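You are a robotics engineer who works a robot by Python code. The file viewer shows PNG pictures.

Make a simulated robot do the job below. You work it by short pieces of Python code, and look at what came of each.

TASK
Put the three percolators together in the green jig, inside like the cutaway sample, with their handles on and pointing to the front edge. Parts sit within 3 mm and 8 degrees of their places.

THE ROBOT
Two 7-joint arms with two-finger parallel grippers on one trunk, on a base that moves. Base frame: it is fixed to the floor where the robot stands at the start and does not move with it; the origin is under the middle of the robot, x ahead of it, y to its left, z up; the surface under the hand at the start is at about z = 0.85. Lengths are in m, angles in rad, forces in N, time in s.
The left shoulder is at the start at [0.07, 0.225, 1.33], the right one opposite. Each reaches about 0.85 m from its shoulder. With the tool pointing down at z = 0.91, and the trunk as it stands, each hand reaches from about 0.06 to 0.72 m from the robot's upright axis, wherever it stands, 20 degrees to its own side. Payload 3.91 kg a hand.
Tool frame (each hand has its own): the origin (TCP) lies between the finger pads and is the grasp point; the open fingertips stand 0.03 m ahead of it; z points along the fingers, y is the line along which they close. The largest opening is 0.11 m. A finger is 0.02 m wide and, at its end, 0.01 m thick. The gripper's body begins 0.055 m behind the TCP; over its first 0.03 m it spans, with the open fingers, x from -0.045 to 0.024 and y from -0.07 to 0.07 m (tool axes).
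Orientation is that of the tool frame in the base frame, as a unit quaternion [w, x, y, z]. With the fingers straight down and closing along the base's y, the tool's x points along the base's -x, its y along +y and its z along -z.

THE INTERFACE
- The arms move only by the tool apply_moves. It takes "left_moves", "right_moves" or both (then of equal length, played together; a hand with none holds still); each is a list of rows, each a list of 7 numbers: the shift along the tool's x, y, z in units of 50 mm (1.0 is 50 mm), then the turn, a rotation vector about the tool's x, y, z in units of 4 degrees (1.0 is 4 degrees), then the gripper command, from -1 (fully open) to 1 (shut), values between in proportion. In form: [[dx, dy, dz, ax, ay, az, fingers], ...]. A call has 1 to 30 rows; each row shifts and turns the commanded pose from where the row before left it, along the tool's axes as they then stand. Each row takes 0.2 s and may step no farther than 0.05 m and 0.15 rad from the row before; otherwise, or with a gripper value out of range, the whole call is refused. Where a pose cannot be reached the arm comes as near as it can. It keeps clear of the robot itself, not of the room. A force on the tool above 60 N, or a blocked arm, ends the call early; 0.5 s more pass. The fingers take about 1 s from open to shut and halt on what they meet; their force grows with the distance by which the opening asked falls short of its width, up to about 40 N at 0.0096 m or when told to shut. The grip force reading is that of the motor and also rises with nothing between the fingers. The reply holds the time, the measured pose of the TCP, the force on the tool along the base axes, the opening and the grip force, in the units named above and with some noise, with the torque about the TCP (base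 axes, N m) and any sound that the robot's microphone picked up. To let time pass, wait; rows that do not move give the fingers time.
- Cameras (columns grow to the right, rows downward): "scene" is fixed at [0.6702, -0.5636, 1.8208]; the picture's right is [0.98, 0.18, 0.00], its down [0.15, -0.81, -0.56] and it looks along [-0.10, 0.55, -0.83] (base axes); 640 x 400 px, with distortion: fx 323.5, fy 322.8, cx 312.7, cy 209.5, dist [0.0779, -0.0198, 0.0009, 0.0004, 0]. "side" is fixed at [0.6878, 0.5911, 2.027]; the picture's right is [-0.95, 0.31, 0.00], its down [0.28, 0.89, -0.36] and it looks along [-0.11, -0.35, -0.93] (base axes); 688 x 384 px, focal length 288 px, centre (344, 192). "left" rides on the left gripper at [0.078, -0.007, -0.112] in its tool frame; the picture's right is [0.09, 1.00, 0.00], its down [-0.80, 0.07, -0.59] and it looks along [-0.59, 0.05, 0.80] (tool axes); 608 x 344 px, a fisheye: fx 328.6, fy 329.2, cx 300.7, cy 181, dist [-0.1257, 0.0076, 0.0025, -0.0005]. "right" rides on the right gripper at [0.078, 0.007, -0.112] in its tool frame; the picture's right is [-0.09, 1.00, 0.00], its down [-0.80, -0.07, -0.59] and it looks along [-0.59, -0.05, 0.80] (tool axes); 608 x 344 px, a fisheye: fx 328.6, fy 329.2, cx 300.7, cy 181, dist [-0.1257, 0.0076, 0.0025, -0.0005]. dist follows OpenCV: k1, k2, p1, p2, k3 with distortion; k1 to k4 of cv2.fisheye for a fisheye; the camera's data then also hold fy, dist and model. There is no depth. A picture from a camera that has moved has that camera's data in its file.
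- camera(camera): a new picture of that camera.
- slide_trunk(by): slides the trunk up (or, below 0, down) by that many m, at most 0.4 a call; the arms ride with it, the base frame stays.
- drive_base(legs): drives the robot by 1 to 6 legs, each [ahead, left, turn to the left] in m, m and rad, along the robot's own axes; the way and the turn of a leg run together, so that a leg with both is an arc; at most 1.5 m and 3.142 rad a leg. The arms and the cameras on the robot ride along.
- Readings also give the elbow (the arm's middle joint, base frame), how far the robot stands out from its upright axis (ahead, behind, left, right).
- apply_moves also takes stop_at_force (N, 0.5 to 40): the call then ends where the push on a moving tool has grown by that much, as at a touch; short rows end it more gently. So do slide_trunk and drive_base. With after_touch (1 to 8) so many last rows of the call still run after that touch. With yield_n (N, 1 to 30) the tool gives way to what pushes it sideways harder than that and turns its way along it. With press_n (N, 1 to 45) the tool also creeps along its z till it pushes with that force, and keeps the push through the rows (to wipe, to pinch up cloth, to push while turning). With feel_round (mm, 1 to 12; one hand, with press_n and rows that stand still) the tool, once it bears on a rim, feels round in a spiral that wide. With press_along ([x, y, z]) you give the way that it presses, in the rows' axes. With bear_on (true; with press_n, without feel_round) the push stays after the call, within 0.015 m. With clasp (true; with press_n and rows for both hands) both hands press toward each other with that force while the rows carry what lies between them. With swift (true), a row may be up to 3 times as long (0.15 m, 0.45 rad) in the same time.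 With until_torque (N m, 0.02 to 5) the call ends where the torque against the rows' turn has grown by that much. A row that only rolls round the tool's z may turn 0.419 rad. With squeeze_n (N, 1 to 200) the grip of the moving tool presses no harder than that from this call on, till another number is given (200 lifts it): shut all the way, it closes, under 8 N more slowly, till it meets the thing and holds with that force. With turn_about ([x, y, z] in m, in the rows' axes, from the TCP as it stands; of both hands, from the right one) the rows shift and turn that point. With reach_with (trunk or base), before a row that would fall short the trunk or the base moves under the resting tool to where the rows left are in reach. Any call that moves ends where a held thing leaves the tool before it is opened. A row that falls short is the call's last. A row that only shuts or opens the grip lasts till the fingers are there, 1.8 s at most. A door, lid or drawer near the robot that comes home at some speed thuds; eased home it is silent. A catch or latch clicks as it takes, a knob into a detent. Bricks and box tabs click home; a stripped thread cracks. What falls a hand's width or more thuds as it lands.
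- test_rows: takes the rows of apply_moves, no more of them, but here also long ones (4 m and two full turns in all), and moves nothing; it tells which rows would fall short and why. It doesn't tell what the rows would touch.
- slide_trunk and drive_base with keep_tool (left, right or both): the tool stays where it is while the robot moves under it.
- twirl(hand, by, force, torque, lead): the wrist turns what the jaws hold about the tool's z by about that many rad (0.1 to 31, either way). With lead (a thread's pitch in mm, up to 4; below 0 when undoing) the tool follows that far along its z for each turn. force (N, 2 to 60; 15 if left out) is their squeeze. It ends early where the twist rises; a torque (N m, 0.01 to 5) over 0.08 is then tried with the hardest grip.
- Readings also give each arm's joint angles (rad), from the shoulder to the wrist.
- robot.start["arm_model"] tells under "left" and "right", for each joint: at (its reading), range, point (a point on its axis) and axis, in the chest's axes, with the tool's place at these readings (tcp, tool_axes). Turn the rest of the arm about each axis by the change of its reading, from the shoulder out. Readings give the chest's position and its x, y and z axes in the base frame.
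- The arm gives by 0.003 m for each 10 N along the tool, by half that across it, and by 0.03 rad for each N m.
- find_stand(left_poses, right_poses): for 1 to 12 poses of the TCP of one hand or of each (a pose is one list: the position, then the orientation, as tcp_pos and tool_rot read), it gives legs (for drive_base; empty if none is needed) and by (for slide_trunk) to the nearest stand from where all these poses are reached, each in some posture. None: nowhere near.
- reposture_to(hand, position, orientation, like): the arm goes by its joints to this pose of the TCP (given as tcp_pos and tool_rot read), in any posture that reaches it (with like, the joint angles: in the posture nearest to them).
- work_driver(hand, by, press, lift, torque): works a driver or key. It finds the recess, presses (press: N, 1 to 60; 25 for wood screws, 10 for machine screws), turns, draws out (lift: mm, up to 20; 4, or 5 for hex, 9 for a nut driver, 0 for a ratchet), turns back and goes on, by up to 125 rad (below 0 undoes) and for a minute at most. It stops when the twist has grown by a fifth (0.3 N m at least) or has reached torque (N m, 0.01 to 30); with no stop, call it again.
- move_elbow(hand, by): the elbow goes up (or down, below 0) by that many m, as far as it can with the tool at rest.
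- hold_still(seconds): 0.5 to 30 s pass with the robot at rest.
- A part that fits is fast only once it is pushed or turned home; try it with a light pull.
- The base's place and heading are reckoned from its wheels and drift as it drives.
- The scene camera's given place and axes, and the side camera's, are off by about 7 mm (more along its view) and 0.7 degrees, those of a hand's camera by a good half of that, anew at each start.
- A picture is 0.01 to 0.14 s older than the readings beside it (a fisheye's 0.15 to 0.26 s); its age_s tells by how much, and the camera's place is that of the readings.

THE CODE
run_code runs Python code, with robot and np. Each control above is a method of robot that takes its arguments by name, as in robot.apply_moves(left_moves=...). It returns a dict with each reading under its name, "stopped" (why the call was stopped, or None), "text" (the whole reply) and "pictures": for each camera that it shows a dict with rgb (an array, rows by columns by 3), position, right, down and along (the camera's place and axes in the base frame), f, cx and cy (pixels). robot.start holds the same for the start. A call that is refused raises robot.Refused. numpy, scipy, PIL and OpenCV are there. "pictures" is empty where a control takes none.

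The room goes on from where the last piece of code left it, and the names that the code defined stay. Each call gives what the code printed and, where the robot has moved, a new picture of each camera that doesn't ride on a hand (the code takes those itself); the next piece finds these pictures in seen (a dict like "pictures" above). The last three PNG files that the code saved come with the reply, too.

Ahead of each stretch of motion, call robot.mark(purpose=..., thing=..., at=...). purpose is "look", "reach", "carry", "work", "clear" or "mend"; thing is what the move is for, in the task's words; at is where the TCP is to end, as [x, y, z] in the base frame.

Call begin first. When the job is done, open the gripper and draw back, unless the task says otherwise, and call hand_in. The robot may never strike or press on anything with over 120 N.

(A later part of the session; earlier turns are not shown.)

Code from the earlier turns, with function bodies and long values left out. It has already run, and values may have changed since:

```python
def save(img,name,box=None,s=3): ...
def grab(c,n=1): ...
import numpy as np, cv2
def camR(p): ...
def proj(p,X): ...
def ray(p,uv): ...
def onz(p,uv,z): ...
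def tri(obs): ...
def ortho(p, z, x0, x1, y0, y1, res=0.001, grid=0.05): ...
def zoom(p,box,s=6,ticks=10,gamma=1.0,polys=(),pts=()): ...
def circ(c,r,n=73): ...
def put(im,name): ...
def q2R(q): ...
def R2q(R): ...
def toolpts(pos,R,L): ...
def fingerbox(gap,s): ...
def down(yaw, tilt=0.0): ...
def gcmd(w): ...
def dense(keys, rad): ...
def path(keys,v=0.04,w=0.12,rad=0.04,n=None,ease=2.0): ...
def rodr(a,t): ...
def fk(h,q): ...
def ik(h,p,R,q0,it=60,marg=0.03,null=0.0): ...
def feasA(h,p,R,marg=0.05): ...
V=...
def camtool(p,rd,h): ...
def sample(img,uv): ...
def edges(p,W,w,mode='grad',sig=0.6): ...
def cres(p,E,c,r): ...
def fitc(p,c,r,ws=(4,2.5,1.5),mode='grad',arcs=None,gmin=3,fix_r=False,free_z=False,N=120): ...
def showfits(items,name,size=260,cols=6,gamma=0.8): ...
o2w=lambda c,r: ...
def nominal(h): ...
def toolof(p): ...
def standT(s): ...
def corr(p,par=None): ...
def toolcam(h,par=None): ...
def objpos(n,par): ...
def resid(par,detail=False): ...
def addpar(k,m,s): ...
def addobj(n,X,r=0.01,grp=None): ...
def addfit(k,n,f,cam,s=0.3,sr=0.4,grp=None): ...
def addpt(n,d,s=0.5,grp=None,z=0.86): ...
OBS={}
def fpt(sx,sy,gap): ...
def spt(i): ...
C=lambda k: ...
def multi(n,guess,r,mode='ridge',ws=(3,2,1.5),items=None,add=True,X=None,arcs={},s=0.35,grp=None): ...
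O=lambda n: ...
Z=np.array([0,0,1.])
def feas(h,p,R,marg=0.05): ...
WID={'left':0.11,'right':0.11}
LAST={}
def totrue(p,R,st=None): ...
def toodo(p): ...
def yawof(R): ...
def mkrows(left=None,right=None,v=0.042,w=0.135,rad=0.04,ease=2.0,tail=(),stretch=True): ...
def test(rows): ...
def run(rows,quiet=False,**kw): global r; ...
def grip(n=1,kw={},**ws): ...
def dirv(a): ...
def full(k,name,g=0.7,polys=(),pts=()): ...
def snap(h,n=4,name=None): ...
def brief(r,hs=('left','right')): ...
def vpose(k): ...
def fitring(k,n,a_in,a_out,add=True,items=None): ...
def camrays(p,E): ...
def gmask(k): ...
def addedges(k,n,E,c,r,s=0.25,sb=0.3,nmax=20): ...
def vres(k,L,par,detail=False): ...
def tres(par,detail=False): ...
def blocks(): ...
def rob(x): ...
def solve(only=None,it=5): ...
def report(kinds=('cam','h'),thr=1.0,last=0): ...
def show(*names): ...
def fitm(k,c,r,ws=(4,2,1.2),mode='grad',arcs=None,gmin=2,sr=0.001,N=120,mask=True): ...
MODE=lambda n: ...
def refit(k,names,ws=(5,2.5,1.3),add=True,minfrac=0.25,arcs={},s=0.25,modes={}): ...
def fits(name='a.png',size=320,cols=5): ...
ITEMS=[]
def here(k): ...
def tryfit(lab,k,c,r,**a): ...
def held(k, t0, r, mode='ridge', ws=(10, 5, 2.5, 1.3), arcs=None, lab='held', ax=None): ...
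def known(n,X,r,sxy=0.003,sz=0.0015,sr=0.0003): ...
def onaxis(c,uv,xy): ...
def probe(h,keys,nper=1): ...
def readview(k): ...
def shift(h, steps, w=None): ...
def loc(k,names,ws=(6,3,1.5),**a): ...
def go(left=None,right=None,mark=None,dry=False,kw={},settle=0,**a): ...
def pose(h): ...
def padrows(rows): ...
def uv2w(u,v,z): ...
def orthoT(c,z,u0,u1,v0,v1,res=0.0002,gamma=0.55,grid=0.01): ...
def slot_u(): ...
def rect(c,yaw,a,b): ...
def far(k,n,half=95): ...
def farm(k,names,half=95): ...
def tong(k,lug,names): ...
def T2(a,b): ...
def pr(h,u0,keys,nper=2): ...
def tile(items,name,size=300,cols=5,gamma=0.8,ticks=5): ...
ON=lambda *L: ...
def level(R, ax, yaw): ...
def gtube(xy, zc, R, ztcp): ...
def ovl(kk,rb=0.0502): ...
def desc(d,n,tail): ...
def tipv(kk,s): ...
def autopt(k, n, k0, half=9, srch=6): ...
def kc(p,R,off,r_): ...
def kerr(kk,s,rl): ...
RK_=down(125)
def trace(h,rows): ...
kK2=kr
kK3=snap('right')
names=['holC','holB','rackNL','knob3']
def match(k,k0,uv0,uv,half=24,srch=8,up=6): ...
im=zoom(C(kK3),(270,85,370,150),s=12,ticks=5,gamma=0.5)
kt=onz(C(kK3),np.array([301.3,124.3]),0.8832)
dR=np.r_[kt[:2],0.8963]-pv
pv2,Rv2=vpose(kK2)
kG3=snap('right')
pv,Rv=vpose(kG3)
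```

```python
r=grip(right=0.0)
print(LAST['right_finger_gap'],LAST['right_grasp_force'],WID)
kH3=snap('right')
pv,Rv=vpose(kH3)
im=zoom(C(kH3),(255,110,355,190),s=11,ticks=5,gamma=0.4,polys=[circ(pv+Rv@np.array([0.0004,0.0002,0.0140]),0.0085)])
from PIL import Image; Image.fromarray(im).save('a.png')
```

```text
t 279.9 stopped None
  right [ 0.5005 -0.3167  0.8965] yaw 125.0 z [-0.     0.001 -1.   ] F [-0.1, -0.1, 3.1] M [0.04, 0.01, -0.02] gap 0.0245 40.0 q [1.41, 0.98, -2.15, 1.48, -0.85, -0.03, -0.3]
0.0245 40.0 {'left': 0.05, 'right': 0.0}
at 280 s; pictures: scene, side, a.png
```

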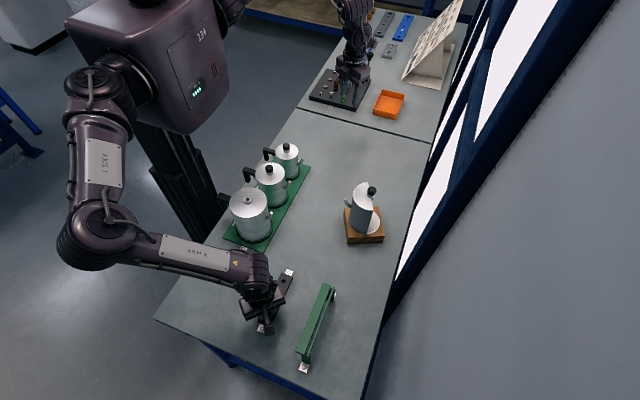

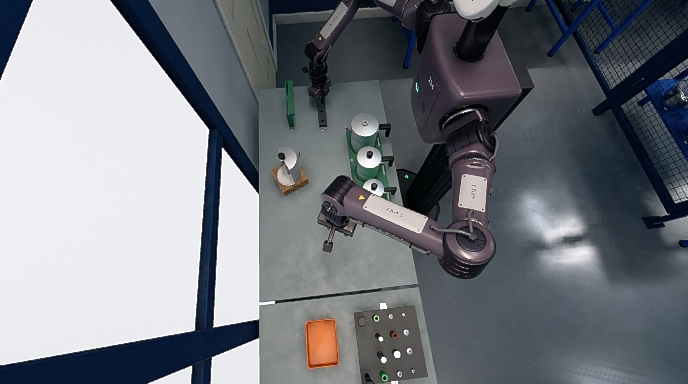

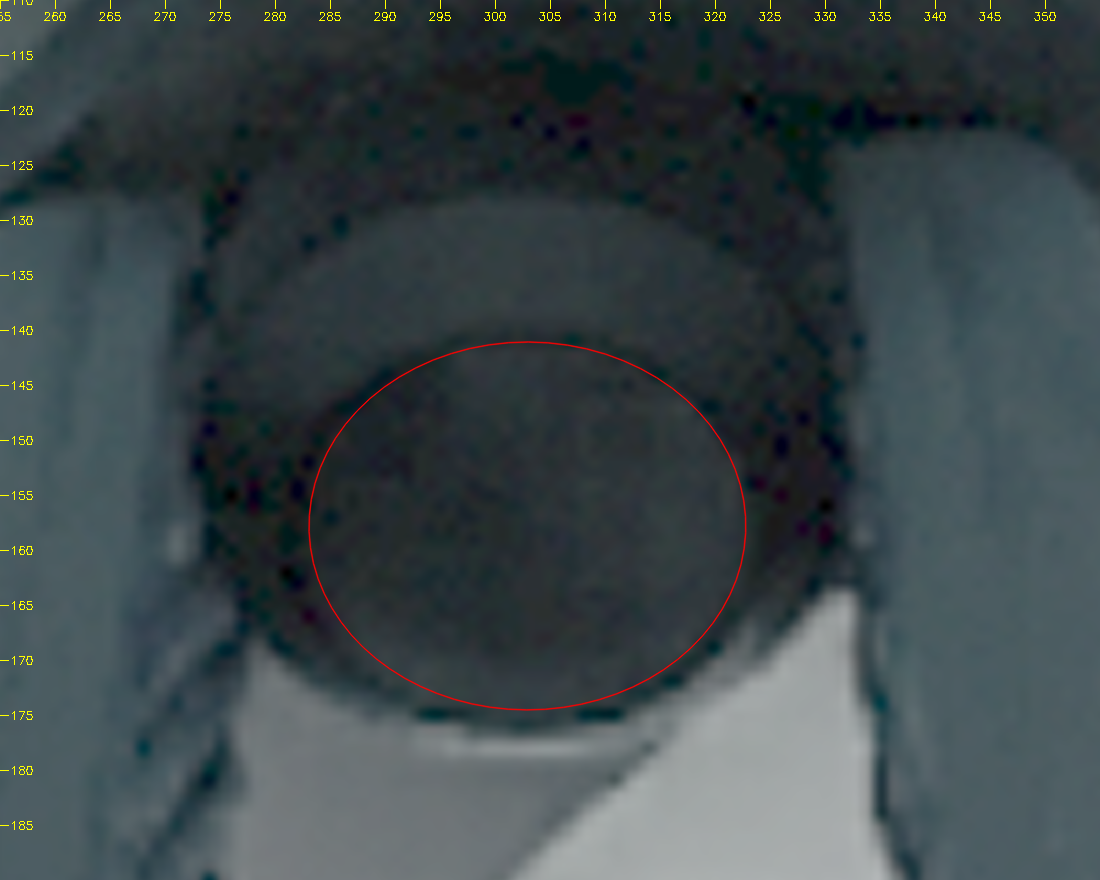

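```python
p,R=pose('right'); axK=R.T@Z; offK=np.array([0.0004,0.0002,0.0140]); offKb=offK-0.0155*axK; print(axK,offKb)
hubL=np.r_[O('potLj')[:2],1.0122+0.0017+0.0141]
tgt=hubL+0.018*Z-RK_@offKb; print(tgt)
r=go(right=[(p+0.045*Z,RK_,0.0),(np.array([0.475,-0.24,1.06]),RK_,0.0),(np.r_[tgt[:2]+np.array([0.012,-0.03]),1.09],RK_,0.0),(tgt,RK_,0.0)],mark=('carry','knob of the large percolator'),settle=2)
kL3=snap('right')
ITEMS.clear()
e,f2,hub=kerr(kL3,'L',0.057)
pv,Rv=vpose(kL3); print('in tool',np.round(Rv.T@e*1000,1))
full(kL3,'a.png',0.7,polys=[circ(f2['c'],0.057),circ(pv+Rv@offK,0.0085),circ(hub,0.009)],pts=[O('spL'),O('spM')])
```

```text
[-0.00053681 -0.0002543  -0.99999982] [0.00040832 0.00020394 0.0295    ]
[ 0.38075496 -0.03864466  1.0755    ]
rows 14 every row is in reach
t 283.4 stopped None
  right [ 0.3797 -0.0385  1.0732] yaw 124.9 z [ 0.002 -0.    -1.   ] F [0.5, -1.0, -0.1] M [0.01, 0.01, -0.01] gap 0.0245 39.7 q [1.75, 0.64, -2.0, 2.45, -1.25, -0.15, 0.95]
held R155 [ 381.3  -41.  1013.8] tool [ 2.8  0.2 59.4] frac 0.7 rms 0.2
knob underside - hub [-1.5  2.  15.8]
in tool [ -2.4   0.  -15.8]
at 283 s; pictures: scene, side, a.png
```

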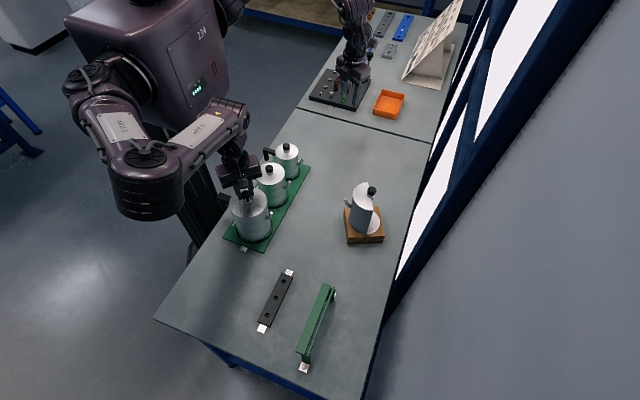

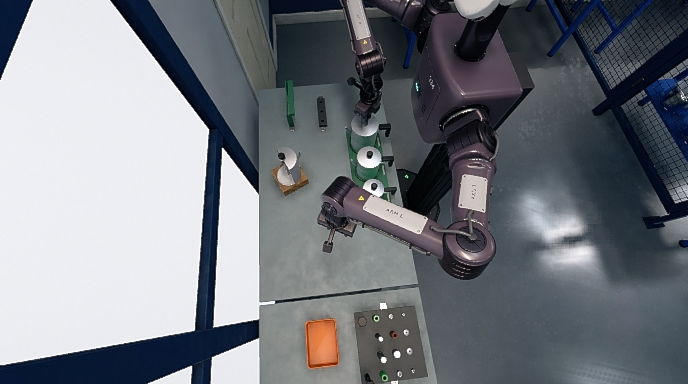

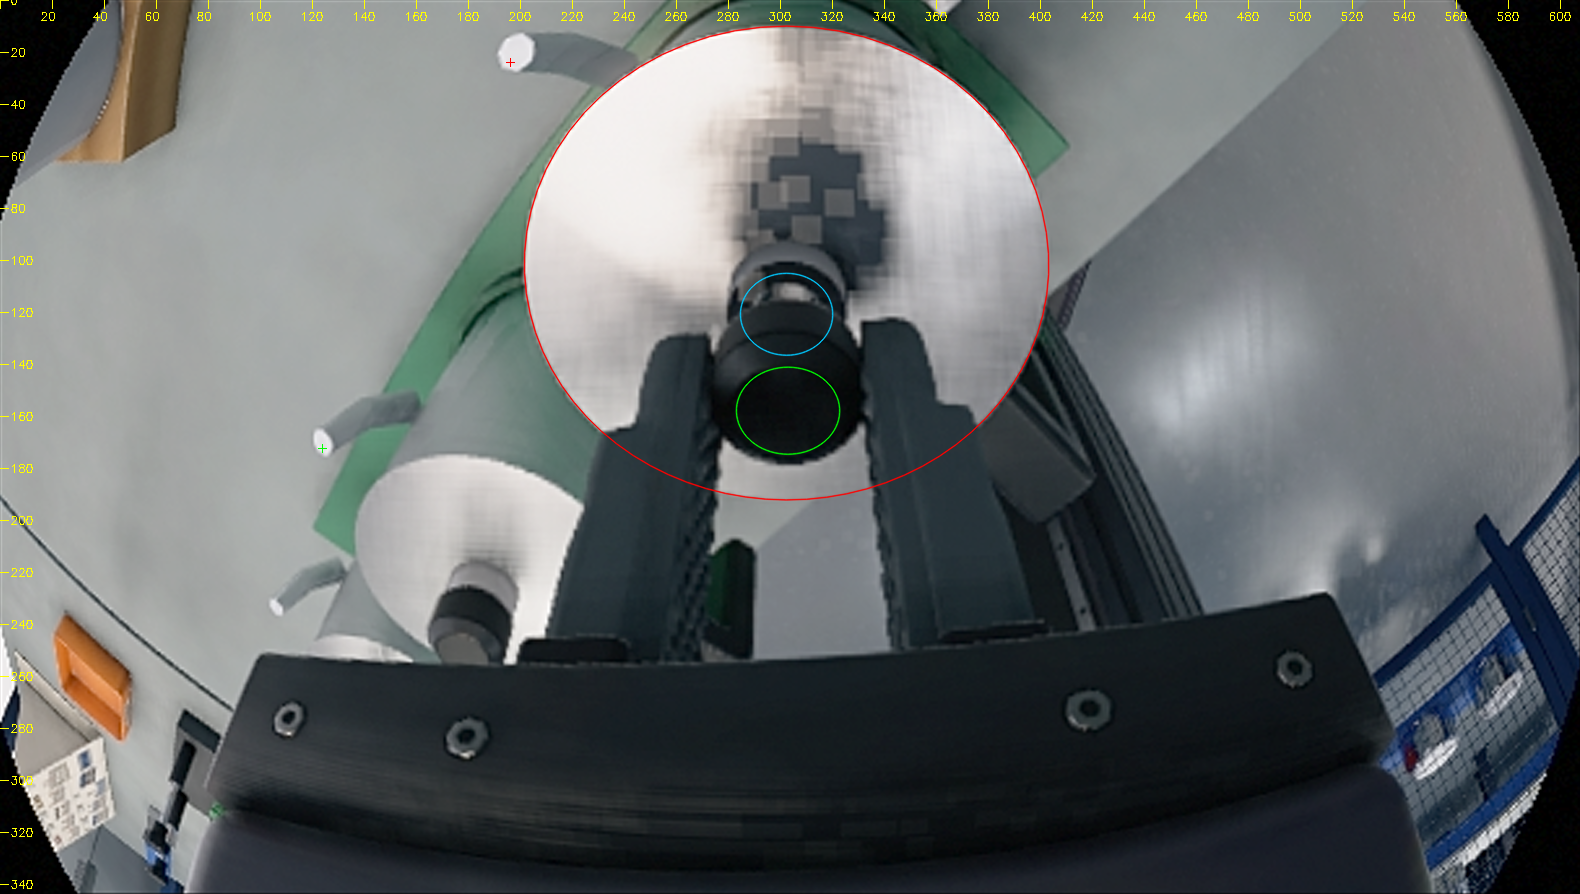

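```python
dd=Rv@np.array([0.0008,0,0]); dd[2]=0
p,R=pose('right')
robot.mark(purpose='work',thing='knob of the large percolator',at=[float(x) for x in toodo(p+dd-0.0158*Z)])
r=run({'right':shift('right',[dd-0.002*Z]+[-0.002*Z]*12)},stop_at_force=18)
print(r.get('heard'), r['stopped'])
print(r['text'][:1200])
```

```text
t 285.7 stopped stopped in row 9 (right hand): the force on the tool changed by as much as was asked; the commanded pose now lies on the row's line, as far along as the tool got
  right [ 0.3826 -0.0391  1.0649] yaw 124.9 z [ 0.003  0.    -1.   ] F [0.2, -0.4, 2.5] M [0.0, -0.05, -0.01] gap 0.0245 40.0 q [1.73, 0.64, -2.01, 2.43, -1.24, -0.18, 0.92]
  > stopped in row 9 (right hand): the force on the tool changed by as much as was asked; the commanded pose now lies on the row's line, as far along as the tool got
None stopped in row 9 (right hand): the force on the tool changed by as much as was asked; the commanded pose now lies on the row's line, as far along as the tool got
clock: 285.7
left_tcp_pos: [0.6282, 0.3803, 1.1393]
left_tool_rot: [0.004, 0.906, 0.423, 0.001]
left_ft_force: [-0.4, 0.2, -0.5]
left_moment: [-0.01, -0.02, -0.02]
left_finger_gap: 0.0493
left_grasp_force: 0.1
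left_joint angles: [2.224, 1.133, -2.325, 1.946, -1.326, 0.185, 0.237]
left_elbow: [0.4211, 0.5815, 1.4682]
right_tcp_pos: [0.3813, -0.0388, 1.0646]
right_tool_rot: [0.0, 0.887, -0.461, 0.001]
right_ft_force: [0.2, -0.4, 2.5]
right_moment: [0.0, -0.05, -0.01]
right_finger_gap: 0.0245
right_grasp_force: 40.0
right_joint angles: [1.728, 0.639, -2.009, 2.426, -1.244, -0.176, 0.922]
right_elbow: [0.3733, -0.3121, 1.4224]
right joints allow a turn about the tool's z of: [2.094, -4.014]
trunk travel left (down, up): [-0.887, 0.053]
robot x, y, heading: [0.1354, 0.1364, -0.201]
stands out: [0.493, 0.265, 0.57, 0.462]
chest position: [0.143, 0.1362, 1.393]
chest axes: [[0.9801, -0.1985, -0.0034], [0.1985, 0.9801, -0.0009], [0.0036, 0.0002, 1.0]]
stopped in row 9 (right hand): the force on the tool changed by as much as was asked; the commanded pose now lies on the row's line, as far along as the tool got
at 286 s; pictures: scene, side
```

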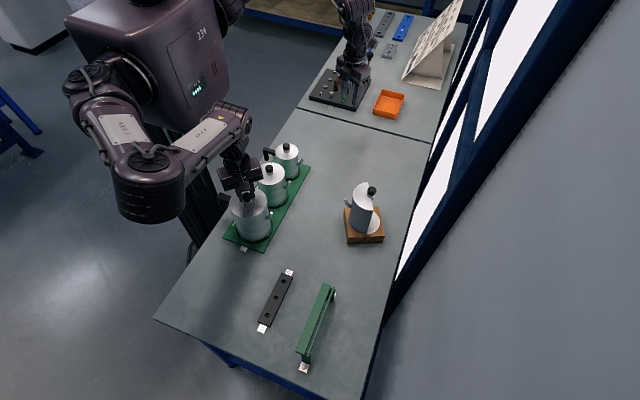

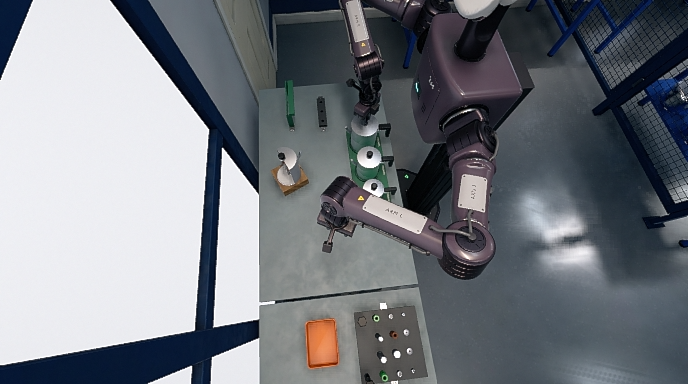

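```python
kL4=snap('right')
ITEMS.clear()
e,f2,hub=kerr(kL4,'L',0.057)
pv,Rv=vpose(kL4); print('in tool',np.round(Rv.T@e*1000,1), pv)
a=zoom(C(kL3),(255,85,355,185),s=8,ticks=10,gamma=0.5)
b=zoom(C(kL4),(255,85,355,185),s=8,ticks=10,gamma=0.5)
Image.fromarray(np.hstack([a,b])).save('b.png')
full(kL4,'a.png',0.7,polys=[circ(f2['c'],0.057),circ(pv+Rv@offK,0.0085),circ(hub,0.011)],pts=[O('spL'),O('spM')])
```

```text
held R156 [ 382.   -39.1 1014.5] tool [-0.4  0.6 50.4] frac 0.71 rms 0.21
knob underside - hub [ 0.8 -0.4  6.8]
in tool [ 0.8 -0.4 -6.8] [ 0.38263518 -0.03912185  1.06490817]
at 286 s; pictures: b.png, a.png
```

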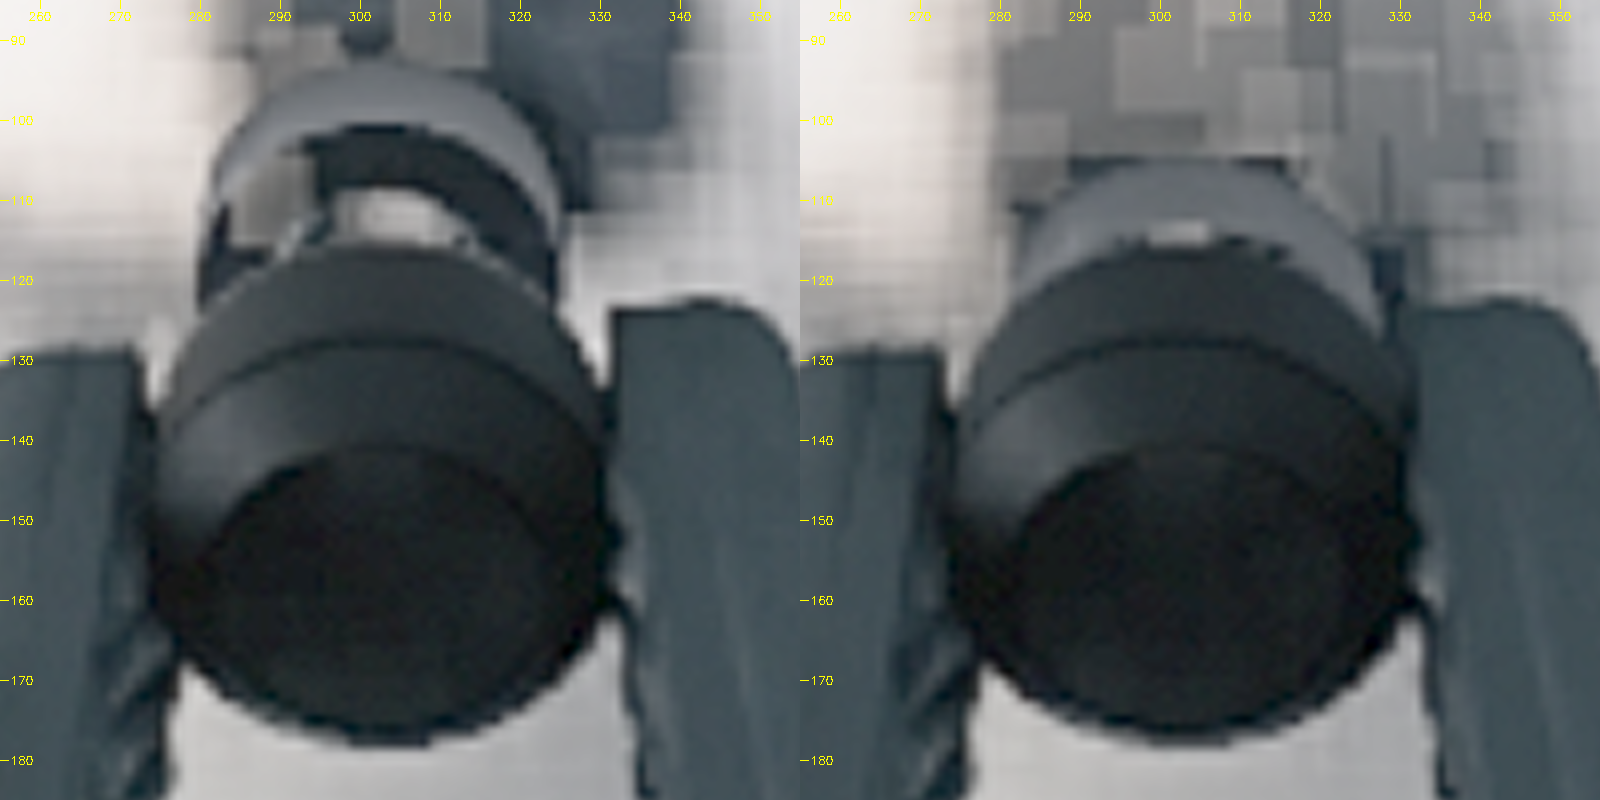

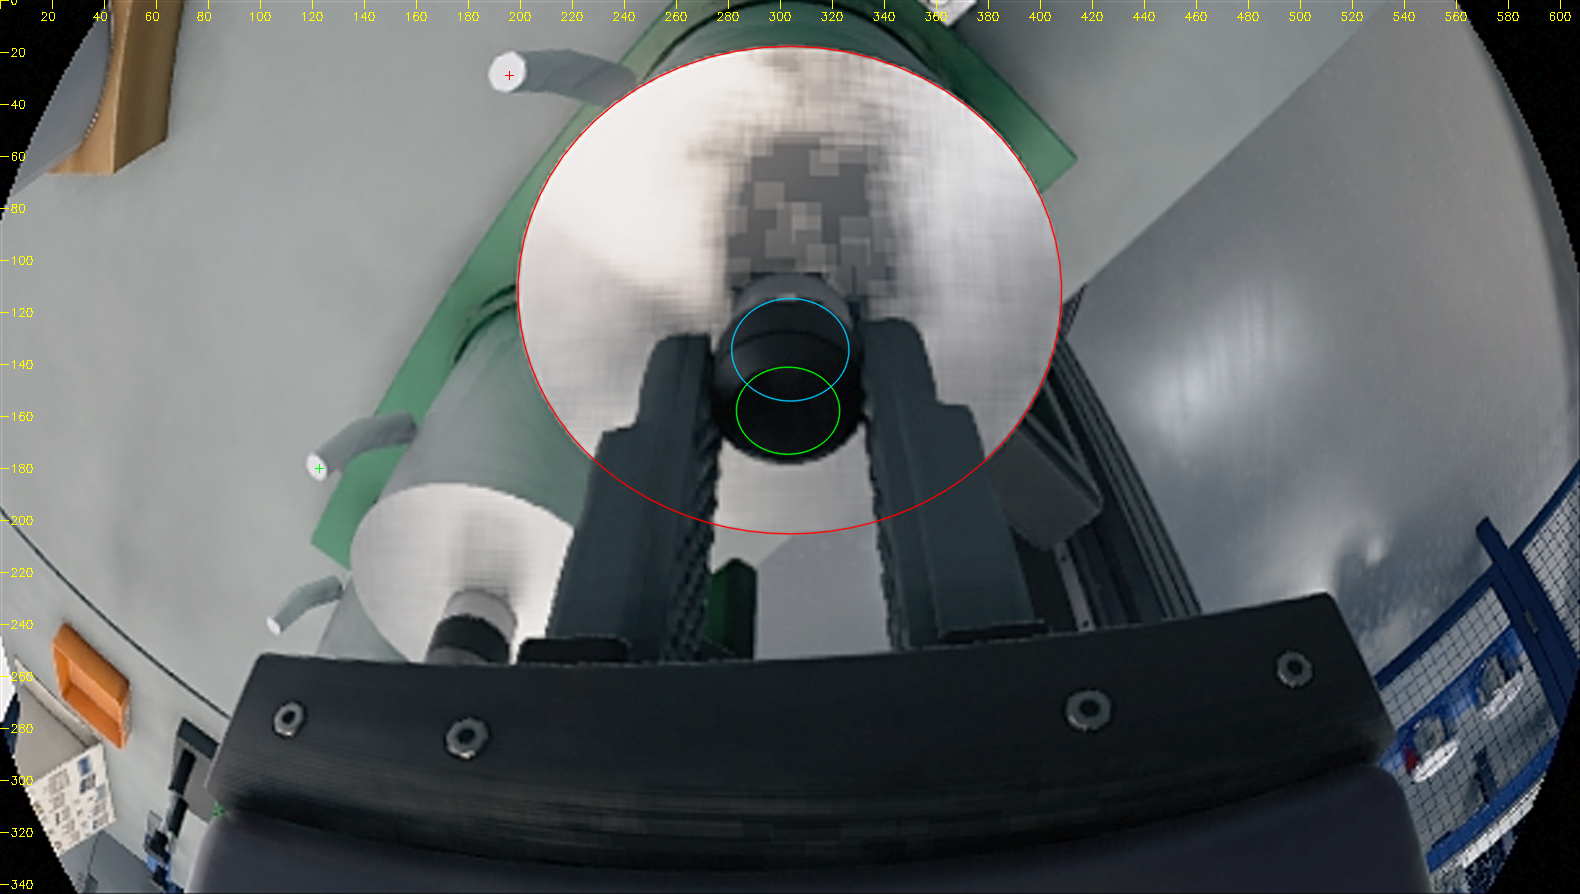

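```python
dd=Rv@np.array([-0.0024,0.0004,0]); dd[2]=0
p,R=pose('right')
robot.mark(purpose='mend',thing='knob of the large percolator',at=[float(x) for x in toodo(p+dd+0.0008*Z)])
r=run({'right':shift('right',[0.0015*Z+dd*0.3,dd*0.7,0*Z,0*Z])})
kL5=snap('right')
ITEMS.clear()
e,f2,hub=kerr(kL5,'L',0.057)
pv,Rv=vpose(kL5); print('in tool',np.round(Rv.T@e*1000,1), pv)
a=zoom(C(kL4),(255,85,355,185),s=8,ticks=10,gamma=0.5)
b=zoom(C(kL5),(255,85,355,185),s=8,ticks=10,gamma=0.5)
Image.fromarray(np.hstack([a,b])).save('b.png')
```

```text
t 286.6 stopped None
  right [ 0.379  -0.0388  1.0659] yaw 125.0 z [ 0.001  0.    -1.   ] F [-0.5, -0.8, 0.6] M [0.0, -0.03, 0.02] gap 0.0245 39.7 q [1.73, 0.63, -2.0, 2.44, -1.25, -0.18, 0.94]
held R157 [ 381.9  -39.8 1014.6] tool [ 2.4 -1.8 51.3] frac 0.7 rms 0.17
knob underside - hub [-2.8  0.5  7.7]
in tool [-2.   2.  -7.7] [ 0.3790275  -0.03880843  1.0658841 ]
at 287 s; pictures: scene, side, b.png
```

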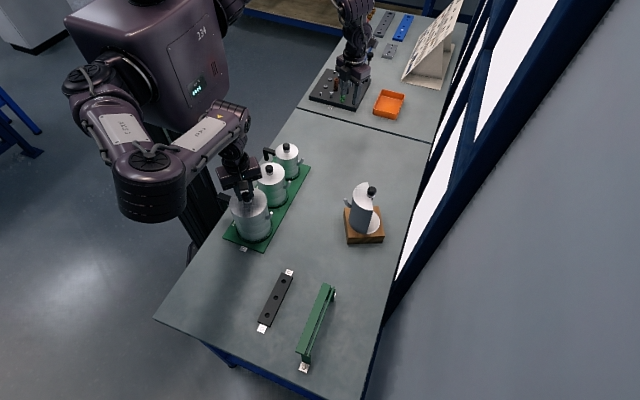

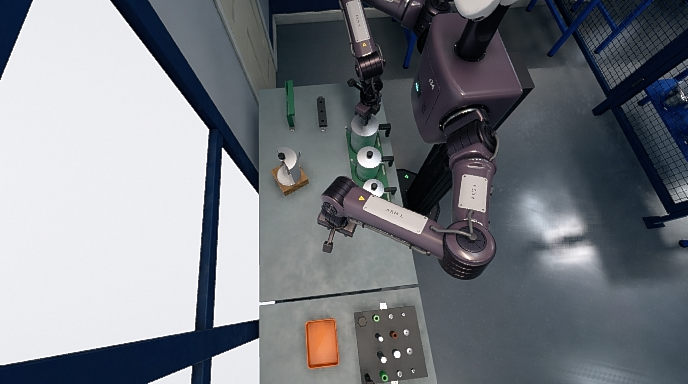

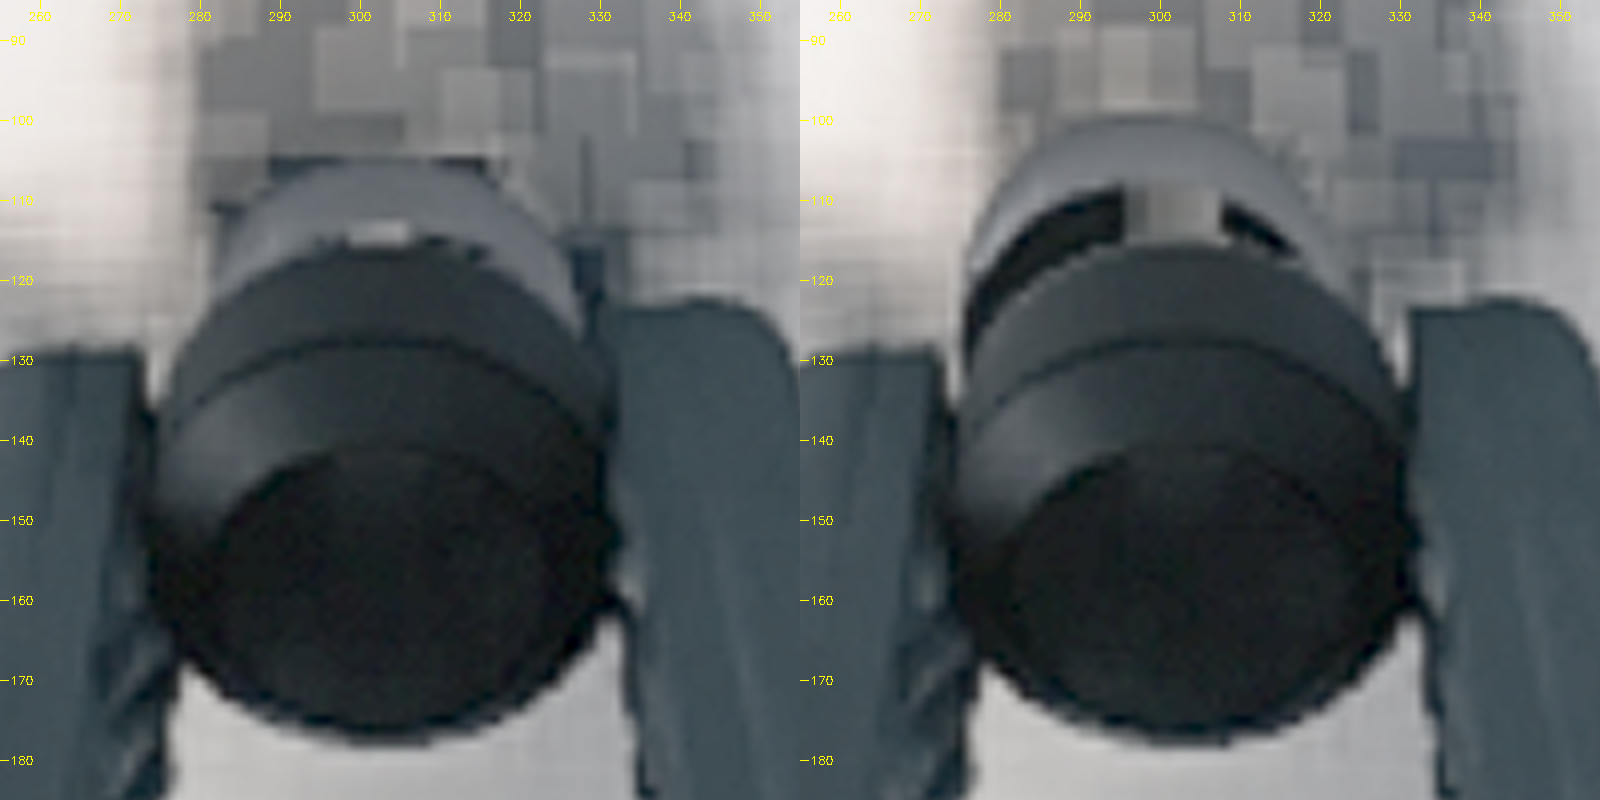

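```python
dd=np.array([0.0012,0.0009,-0.0010])
p,R=pose('right')
robot.mark(purpose='mend',thing='knob of the large percolator',at=[float(x) for x in toodo(p+dd)])
r=run({'right':shift('right',[dd,0*Z,0*Z])})
kL6=snap('right')
ITEMS.clear()
e,f2,hub=kerr(kL6,'L',0.057)
pv,Rv=vpose(kL6); print('in tool',np.round(Rv.T@e*1000,1), pv)
a=zoom(C(kL5),(255,85,355,185),s=8,ticks=10,gamma=0.5)
b=zoom(C(kL6),(255,85,355,185),s=8,ticks=10,gamma=0.5)
Image.fromarray(np.hstack([a,b])).save('b.png')
```

```text
t 287.3 stopped None
  right [ 0.3813 -0.0372  1.0653] yaw 124.9 z [ 0.002 -0.001 -1.   ] F [-0.8, -0.4, 0.1] M [-0.02, 0.03, 0.01] gap 0.0245 40.0 q [1.72, 0.63, -2.0, 2.43, -1.25, -0.18, 0.93]
held R158 [ 382.6  -39.1 1014.4] tool [ 2.1  0.1 50.9] frac 0.72 rms 0.19
knob underside - hub [-1.1  1.4  7.3]
in tool [-1.7  0.1 -7.3] [ 0.38134054 -0.03721543  1.0652834 ]
at 287 s; pictures: scene, side, b.png
```

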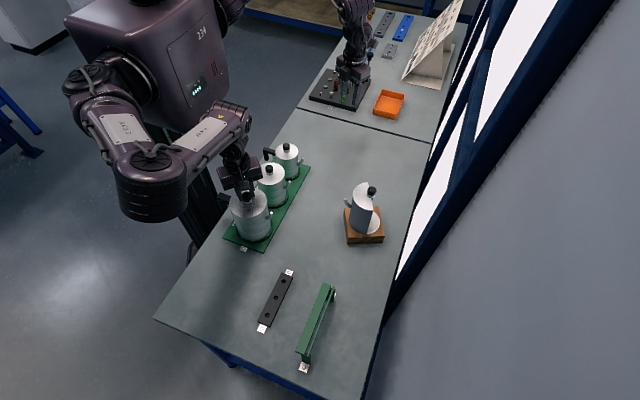

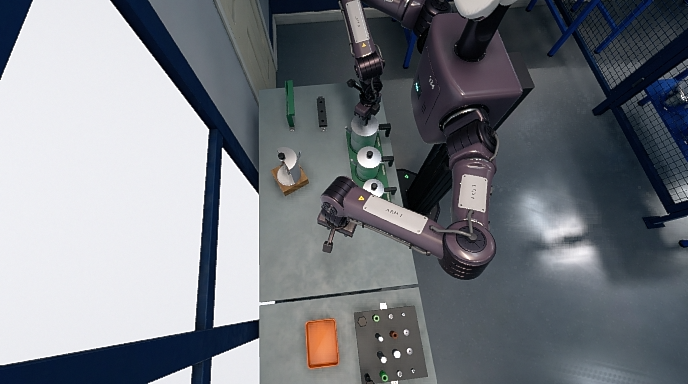

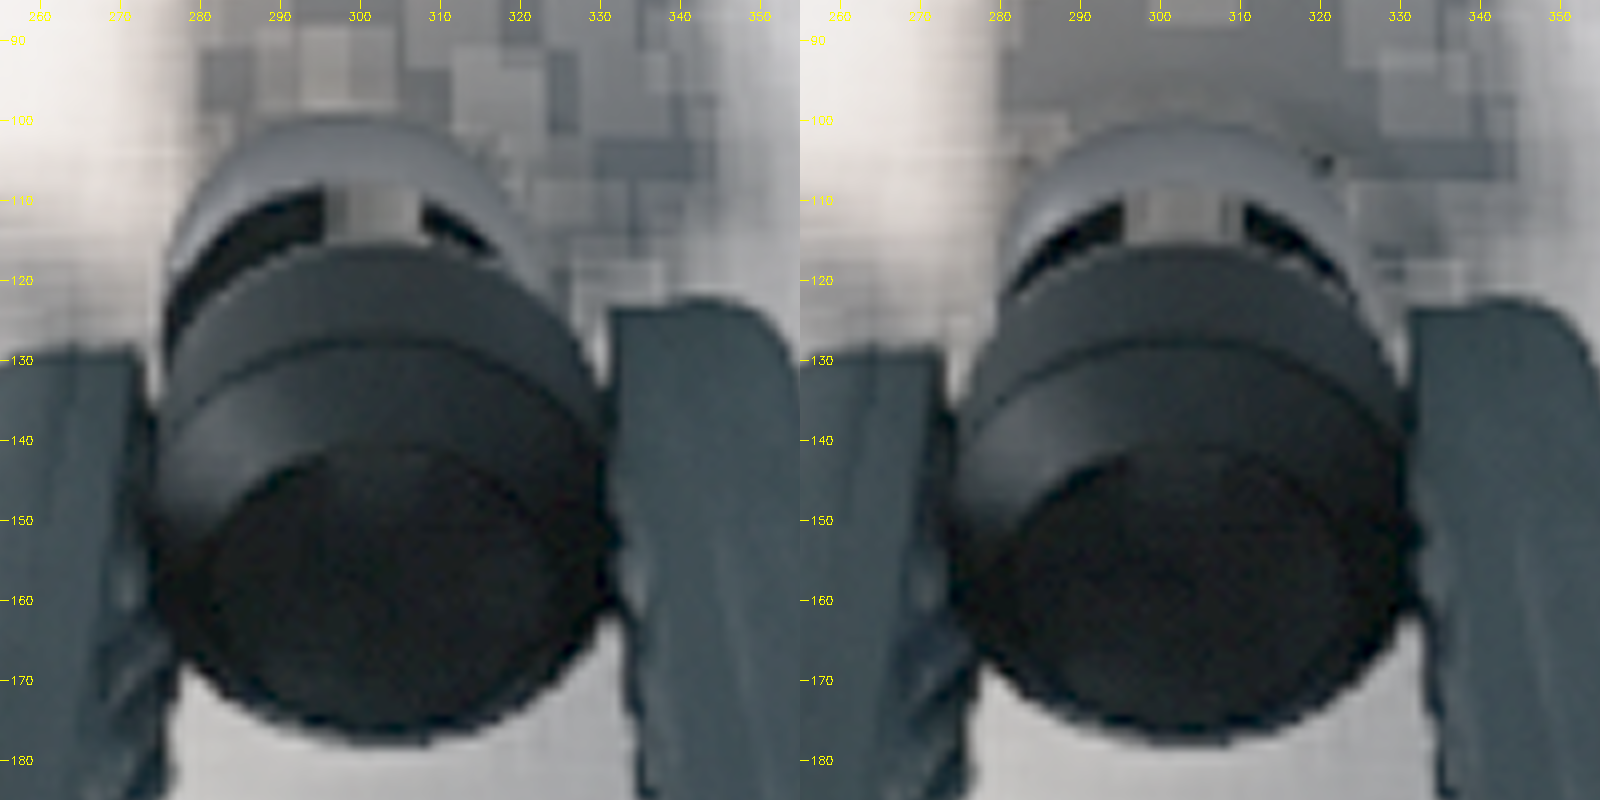

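```python
p,R=pose('right')
robot.mark(purpose='work',thing='knob of the large percolator',at=[float(x) for x in toodo(p-0.0073*Z)])
r=run({'right':shift('right',[-0.002*Z]*9)},stop_at_force=18)
print('heard:',r.get('heard'), r['stopped'])
kL7=snap('right')
ITEMS.clear()
e,f2,hub=kerr(kL7,'L',0.057)
pv,Rv=vpose(kL7); print('in tool',np.round(Rv.T@e*1000,1), pv)
a=zoom(C(kL6),(255,85,355,185),s=8,ticks=10,gamma=0.5)
b=zoom(C(kL7),(255,85,355,185),s=8,ticks=10,gamma=0.5)
Image.fromarray(np.hstack([a,b])).save('b.png')
full(kL7,'a.png',0.7,polys=[circ(f2['c'],0.057)],pts=[O('spL'),O('spM')])
```

```text
t 289.6 stopped stopped in row 9 (right hand): the force on the tool changed by as much as was asked; the commanded pose now lies on the row's line, as far along as the tool got
  right [ 0.3809 -0.0368  1.0562] yaw 124.9 z [ 0.008  0.003 -1.   ] F [0.1, -1.2, 2.4] M [0.07, -0.16, 0.0] gap 0.0245 39.9 q [1.7, 0.62, -2.02, 2.41, -1.24, -0.21, 0.92]
  > heard: snap
  > stopped in row 9 (right hand): the force on the tool changed by as much as was asked; the commanded pose now lies on the row's line, as far along as the tool got
heard: snap stopped in row 9 (right hand): the force on the tool changed by as much as was asked; the commanded pose now lies on the row's line, as far along as the tool got
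held R159 [ 382.1  -39.3 1014.5] tool [ 2.8  0.8 41.6] frac 0.73 rms 0.2
knob underside - hub [-1.   2.2 -2. ]
in tool [-2.4 -0.5  2. ] [ 0.38087446 -0.03676657  1.05618803]
at 290 s; pictures: scene, side, b.png, a.png
```

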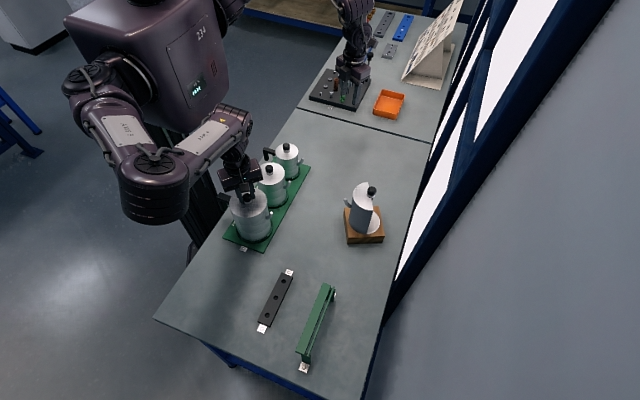

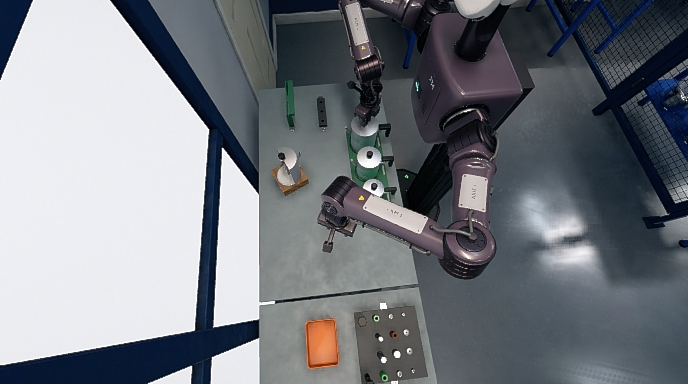

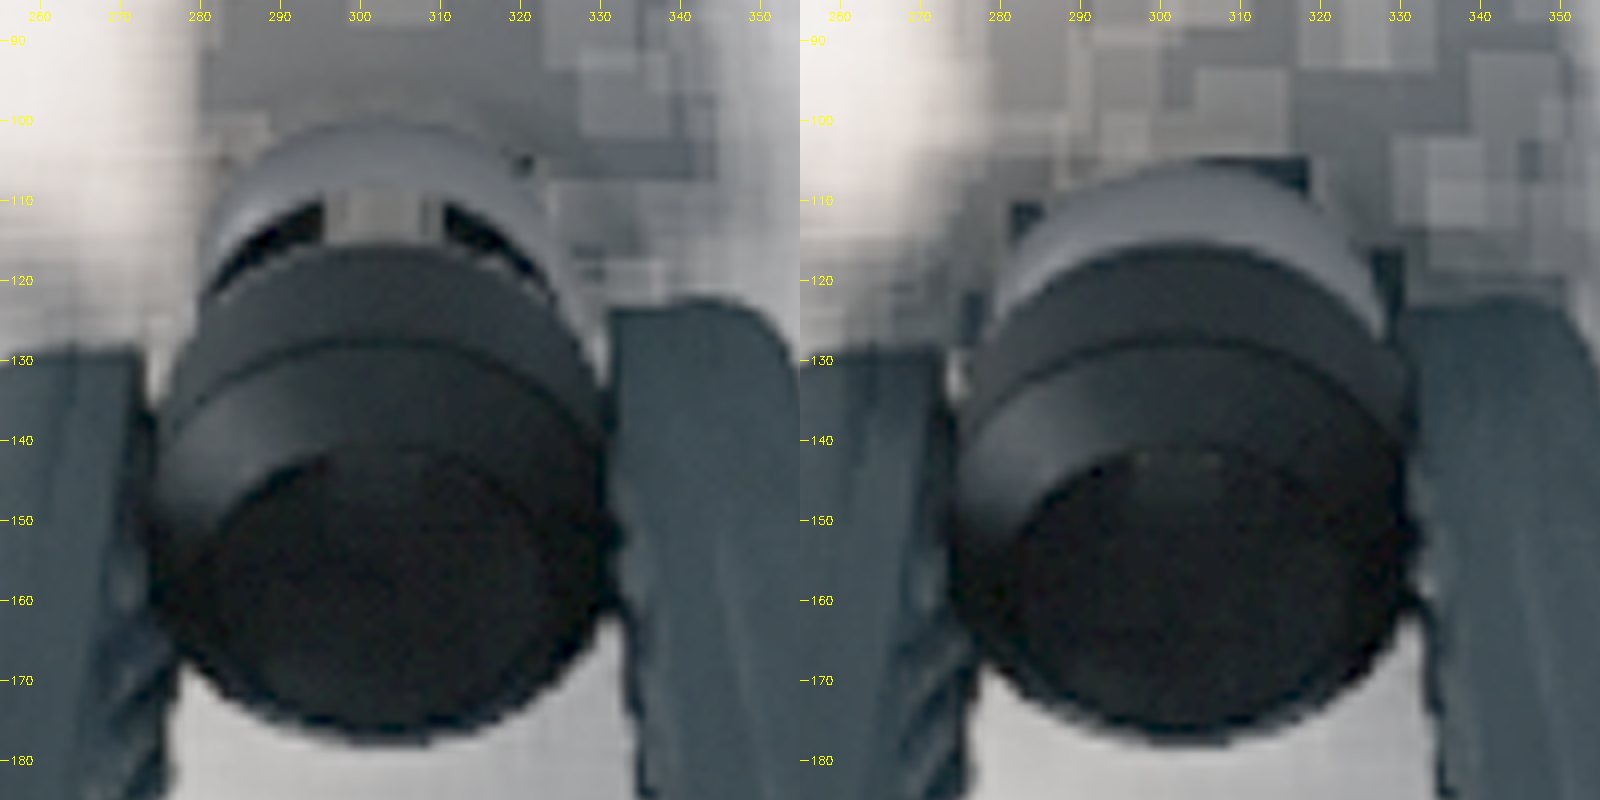

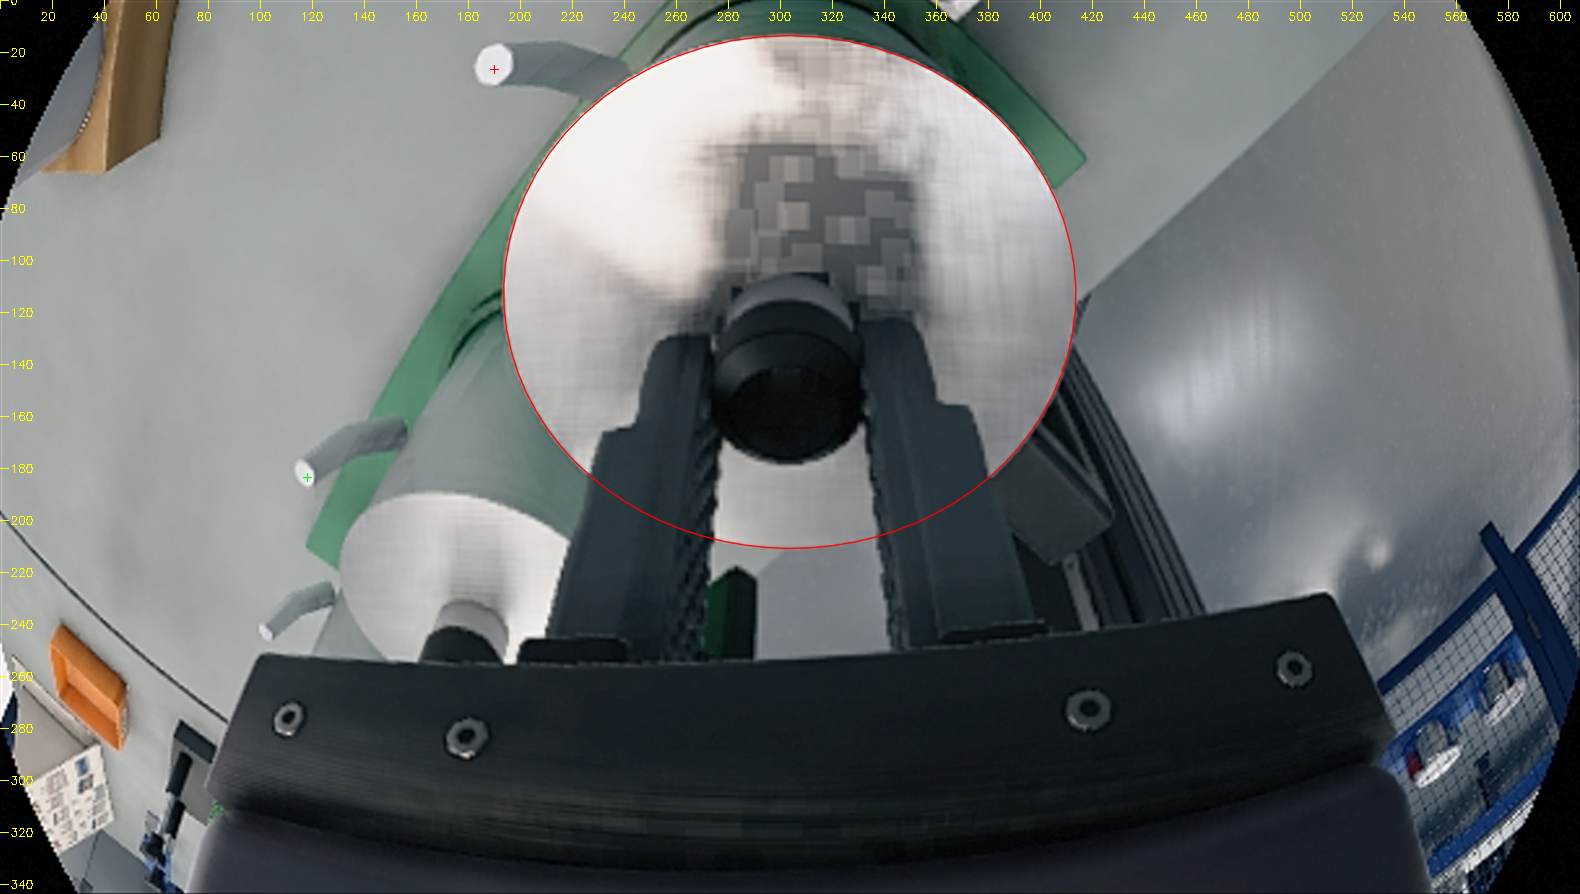

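```python
c0=C(kL7); pv,Rv=vpose(kL7)
def camat(p,R):
    c=dict(c0); T=R@Rv.T
    c['position']=p+T@(np.array(c0['position'])-pv)
    for a in ('right','down','along'): c[a]=T@np.array(c0[a])
    return c
print([k for k in c0])
for P,Rr in [(np.array([0.53,-0.03,1.16]),down(150)),(np.array([0.55,0.0,1.17]),down(160)),(np.array([0.50,-0.08,1.18]),down(125)),(np.array([0.54,0.02,1.18]),down(168)),(np.array([0.52,-0.06,1.20]),down(135))]:
    c=camat(P,Rr)
    print(P,[np.round(proj(c,O(n)+0.02*Z)) for n in ('potLj','potMj','potSj')], Rr[:,0].round(2))
    print('   ',probe('right',[(pv+0.045*Z,RK_),(P,Rr)],4)[:200])
print(pose('left')[0])
```

```text
['position', 'right', 'down', 'along', 'f', 'cx', 'cy', 'fy', 'dist', 'model', 'age_s', 'rgb', 'cam', 'id', 'stand']
[ 0.53 -0.03  1.16] [array([399., 199.]), array([265., 228.]), array([181., 242.])] [ 0.87 -0.5   0.  ]
    every row is in reach
[0.55 0.   1.17] [array([406., 207.]), array([271., 219.]), array([177., 222.])] [ 0.94 -0.34  0.  ]
    every row is in reach
[ 0.5  -0.08  1.18] [array([388., 168.]), array([290., 233.]), array([234., 268.])] [ 0.57 -0.82  0.  ]
    every row is in reach
[0.54 0.02 1.18] [array([401., 200.]), array([264., 198.]), array([165., 193.])] [ 0.98 -0.21  0.  ]
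    every row is in reach
[ 0.52 -0.06  1.2 ] [array([392., 165.]), array([285., 217.]), array([219., 246.])] [ 0.71 -0.71  0.  ]
    every row is in reach
[0.62941461 0.37833216 1.14004914]
at 290 s; pictures: scene, side
```

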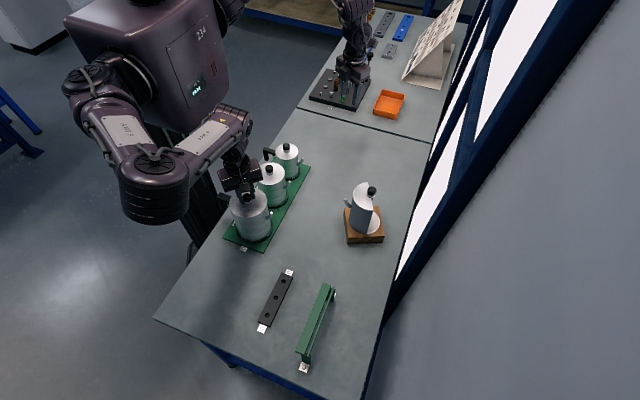

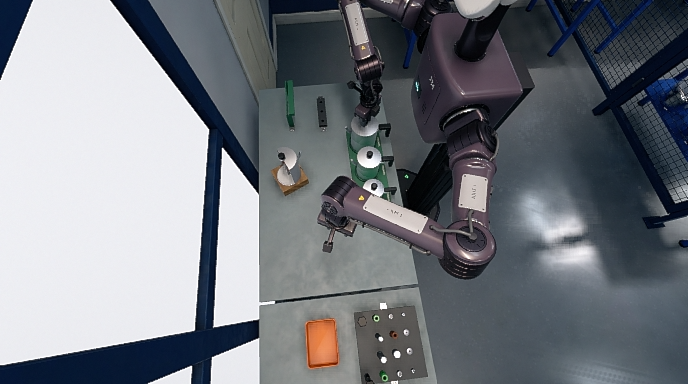

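```python
p,R=pose('right')
P=np.array([0.49,-0.02,1.20]); Rr=down(140)
c=camat(P,Rr); print([np.round(proj(c,O(n)+0.02*Z)) for n in ('potLj','potMj','potSj')])
print(probe('right',[(p+0.045*Z,RK_),(P,Rr)],4)[:200])
robot.mark(purpose='clear',thing='knob of the large percolator',at=[float(x) for x in toodo(P)])
r=run({'right':shift('right',[0.0006*Z,0*Z],0.036)})
if LAST['right_finger_gap']>0.032:
    p,R=pose('right')
    r=go(right=[(p+0.045*Z,R,0.05),(P,Rr,0.11)],settle=2)
kF=snap('right'); full(kF,'a.png',0.8)
```

```text
[array([396., 130.]), array([275., 183.]), array([200., 216.])]
every row is in reach
t 290.4 stopped None
  right [ 0.3814 -0.0372  1.0563] yaw 125.0 z [-0.002  0.001 -1.   ] F [-0.4, -0.8, 0.1] M [-0.02, 0.0, -0.02] gap 0.0365 0.2 q [1.7, 0.62, -2.02, 2.41, -1.24, -0.2, 0.92]
rows 9 every row is in reach
t 292.3 stopped None
  right [ 0.4885 -0.0202  1.2011] yaw 140.2 z [ 0.003 -0.003 -1.   ] F [-0.1, -0.1, 0.1] M [-0.01, 0.03, 0.03] gap 0.1098 0.0 q [2.17, 0.51, -1.93, 2.17, -1.24, 0.39, 0.55]
at 292 s; pictures: scene, side, a.png
```

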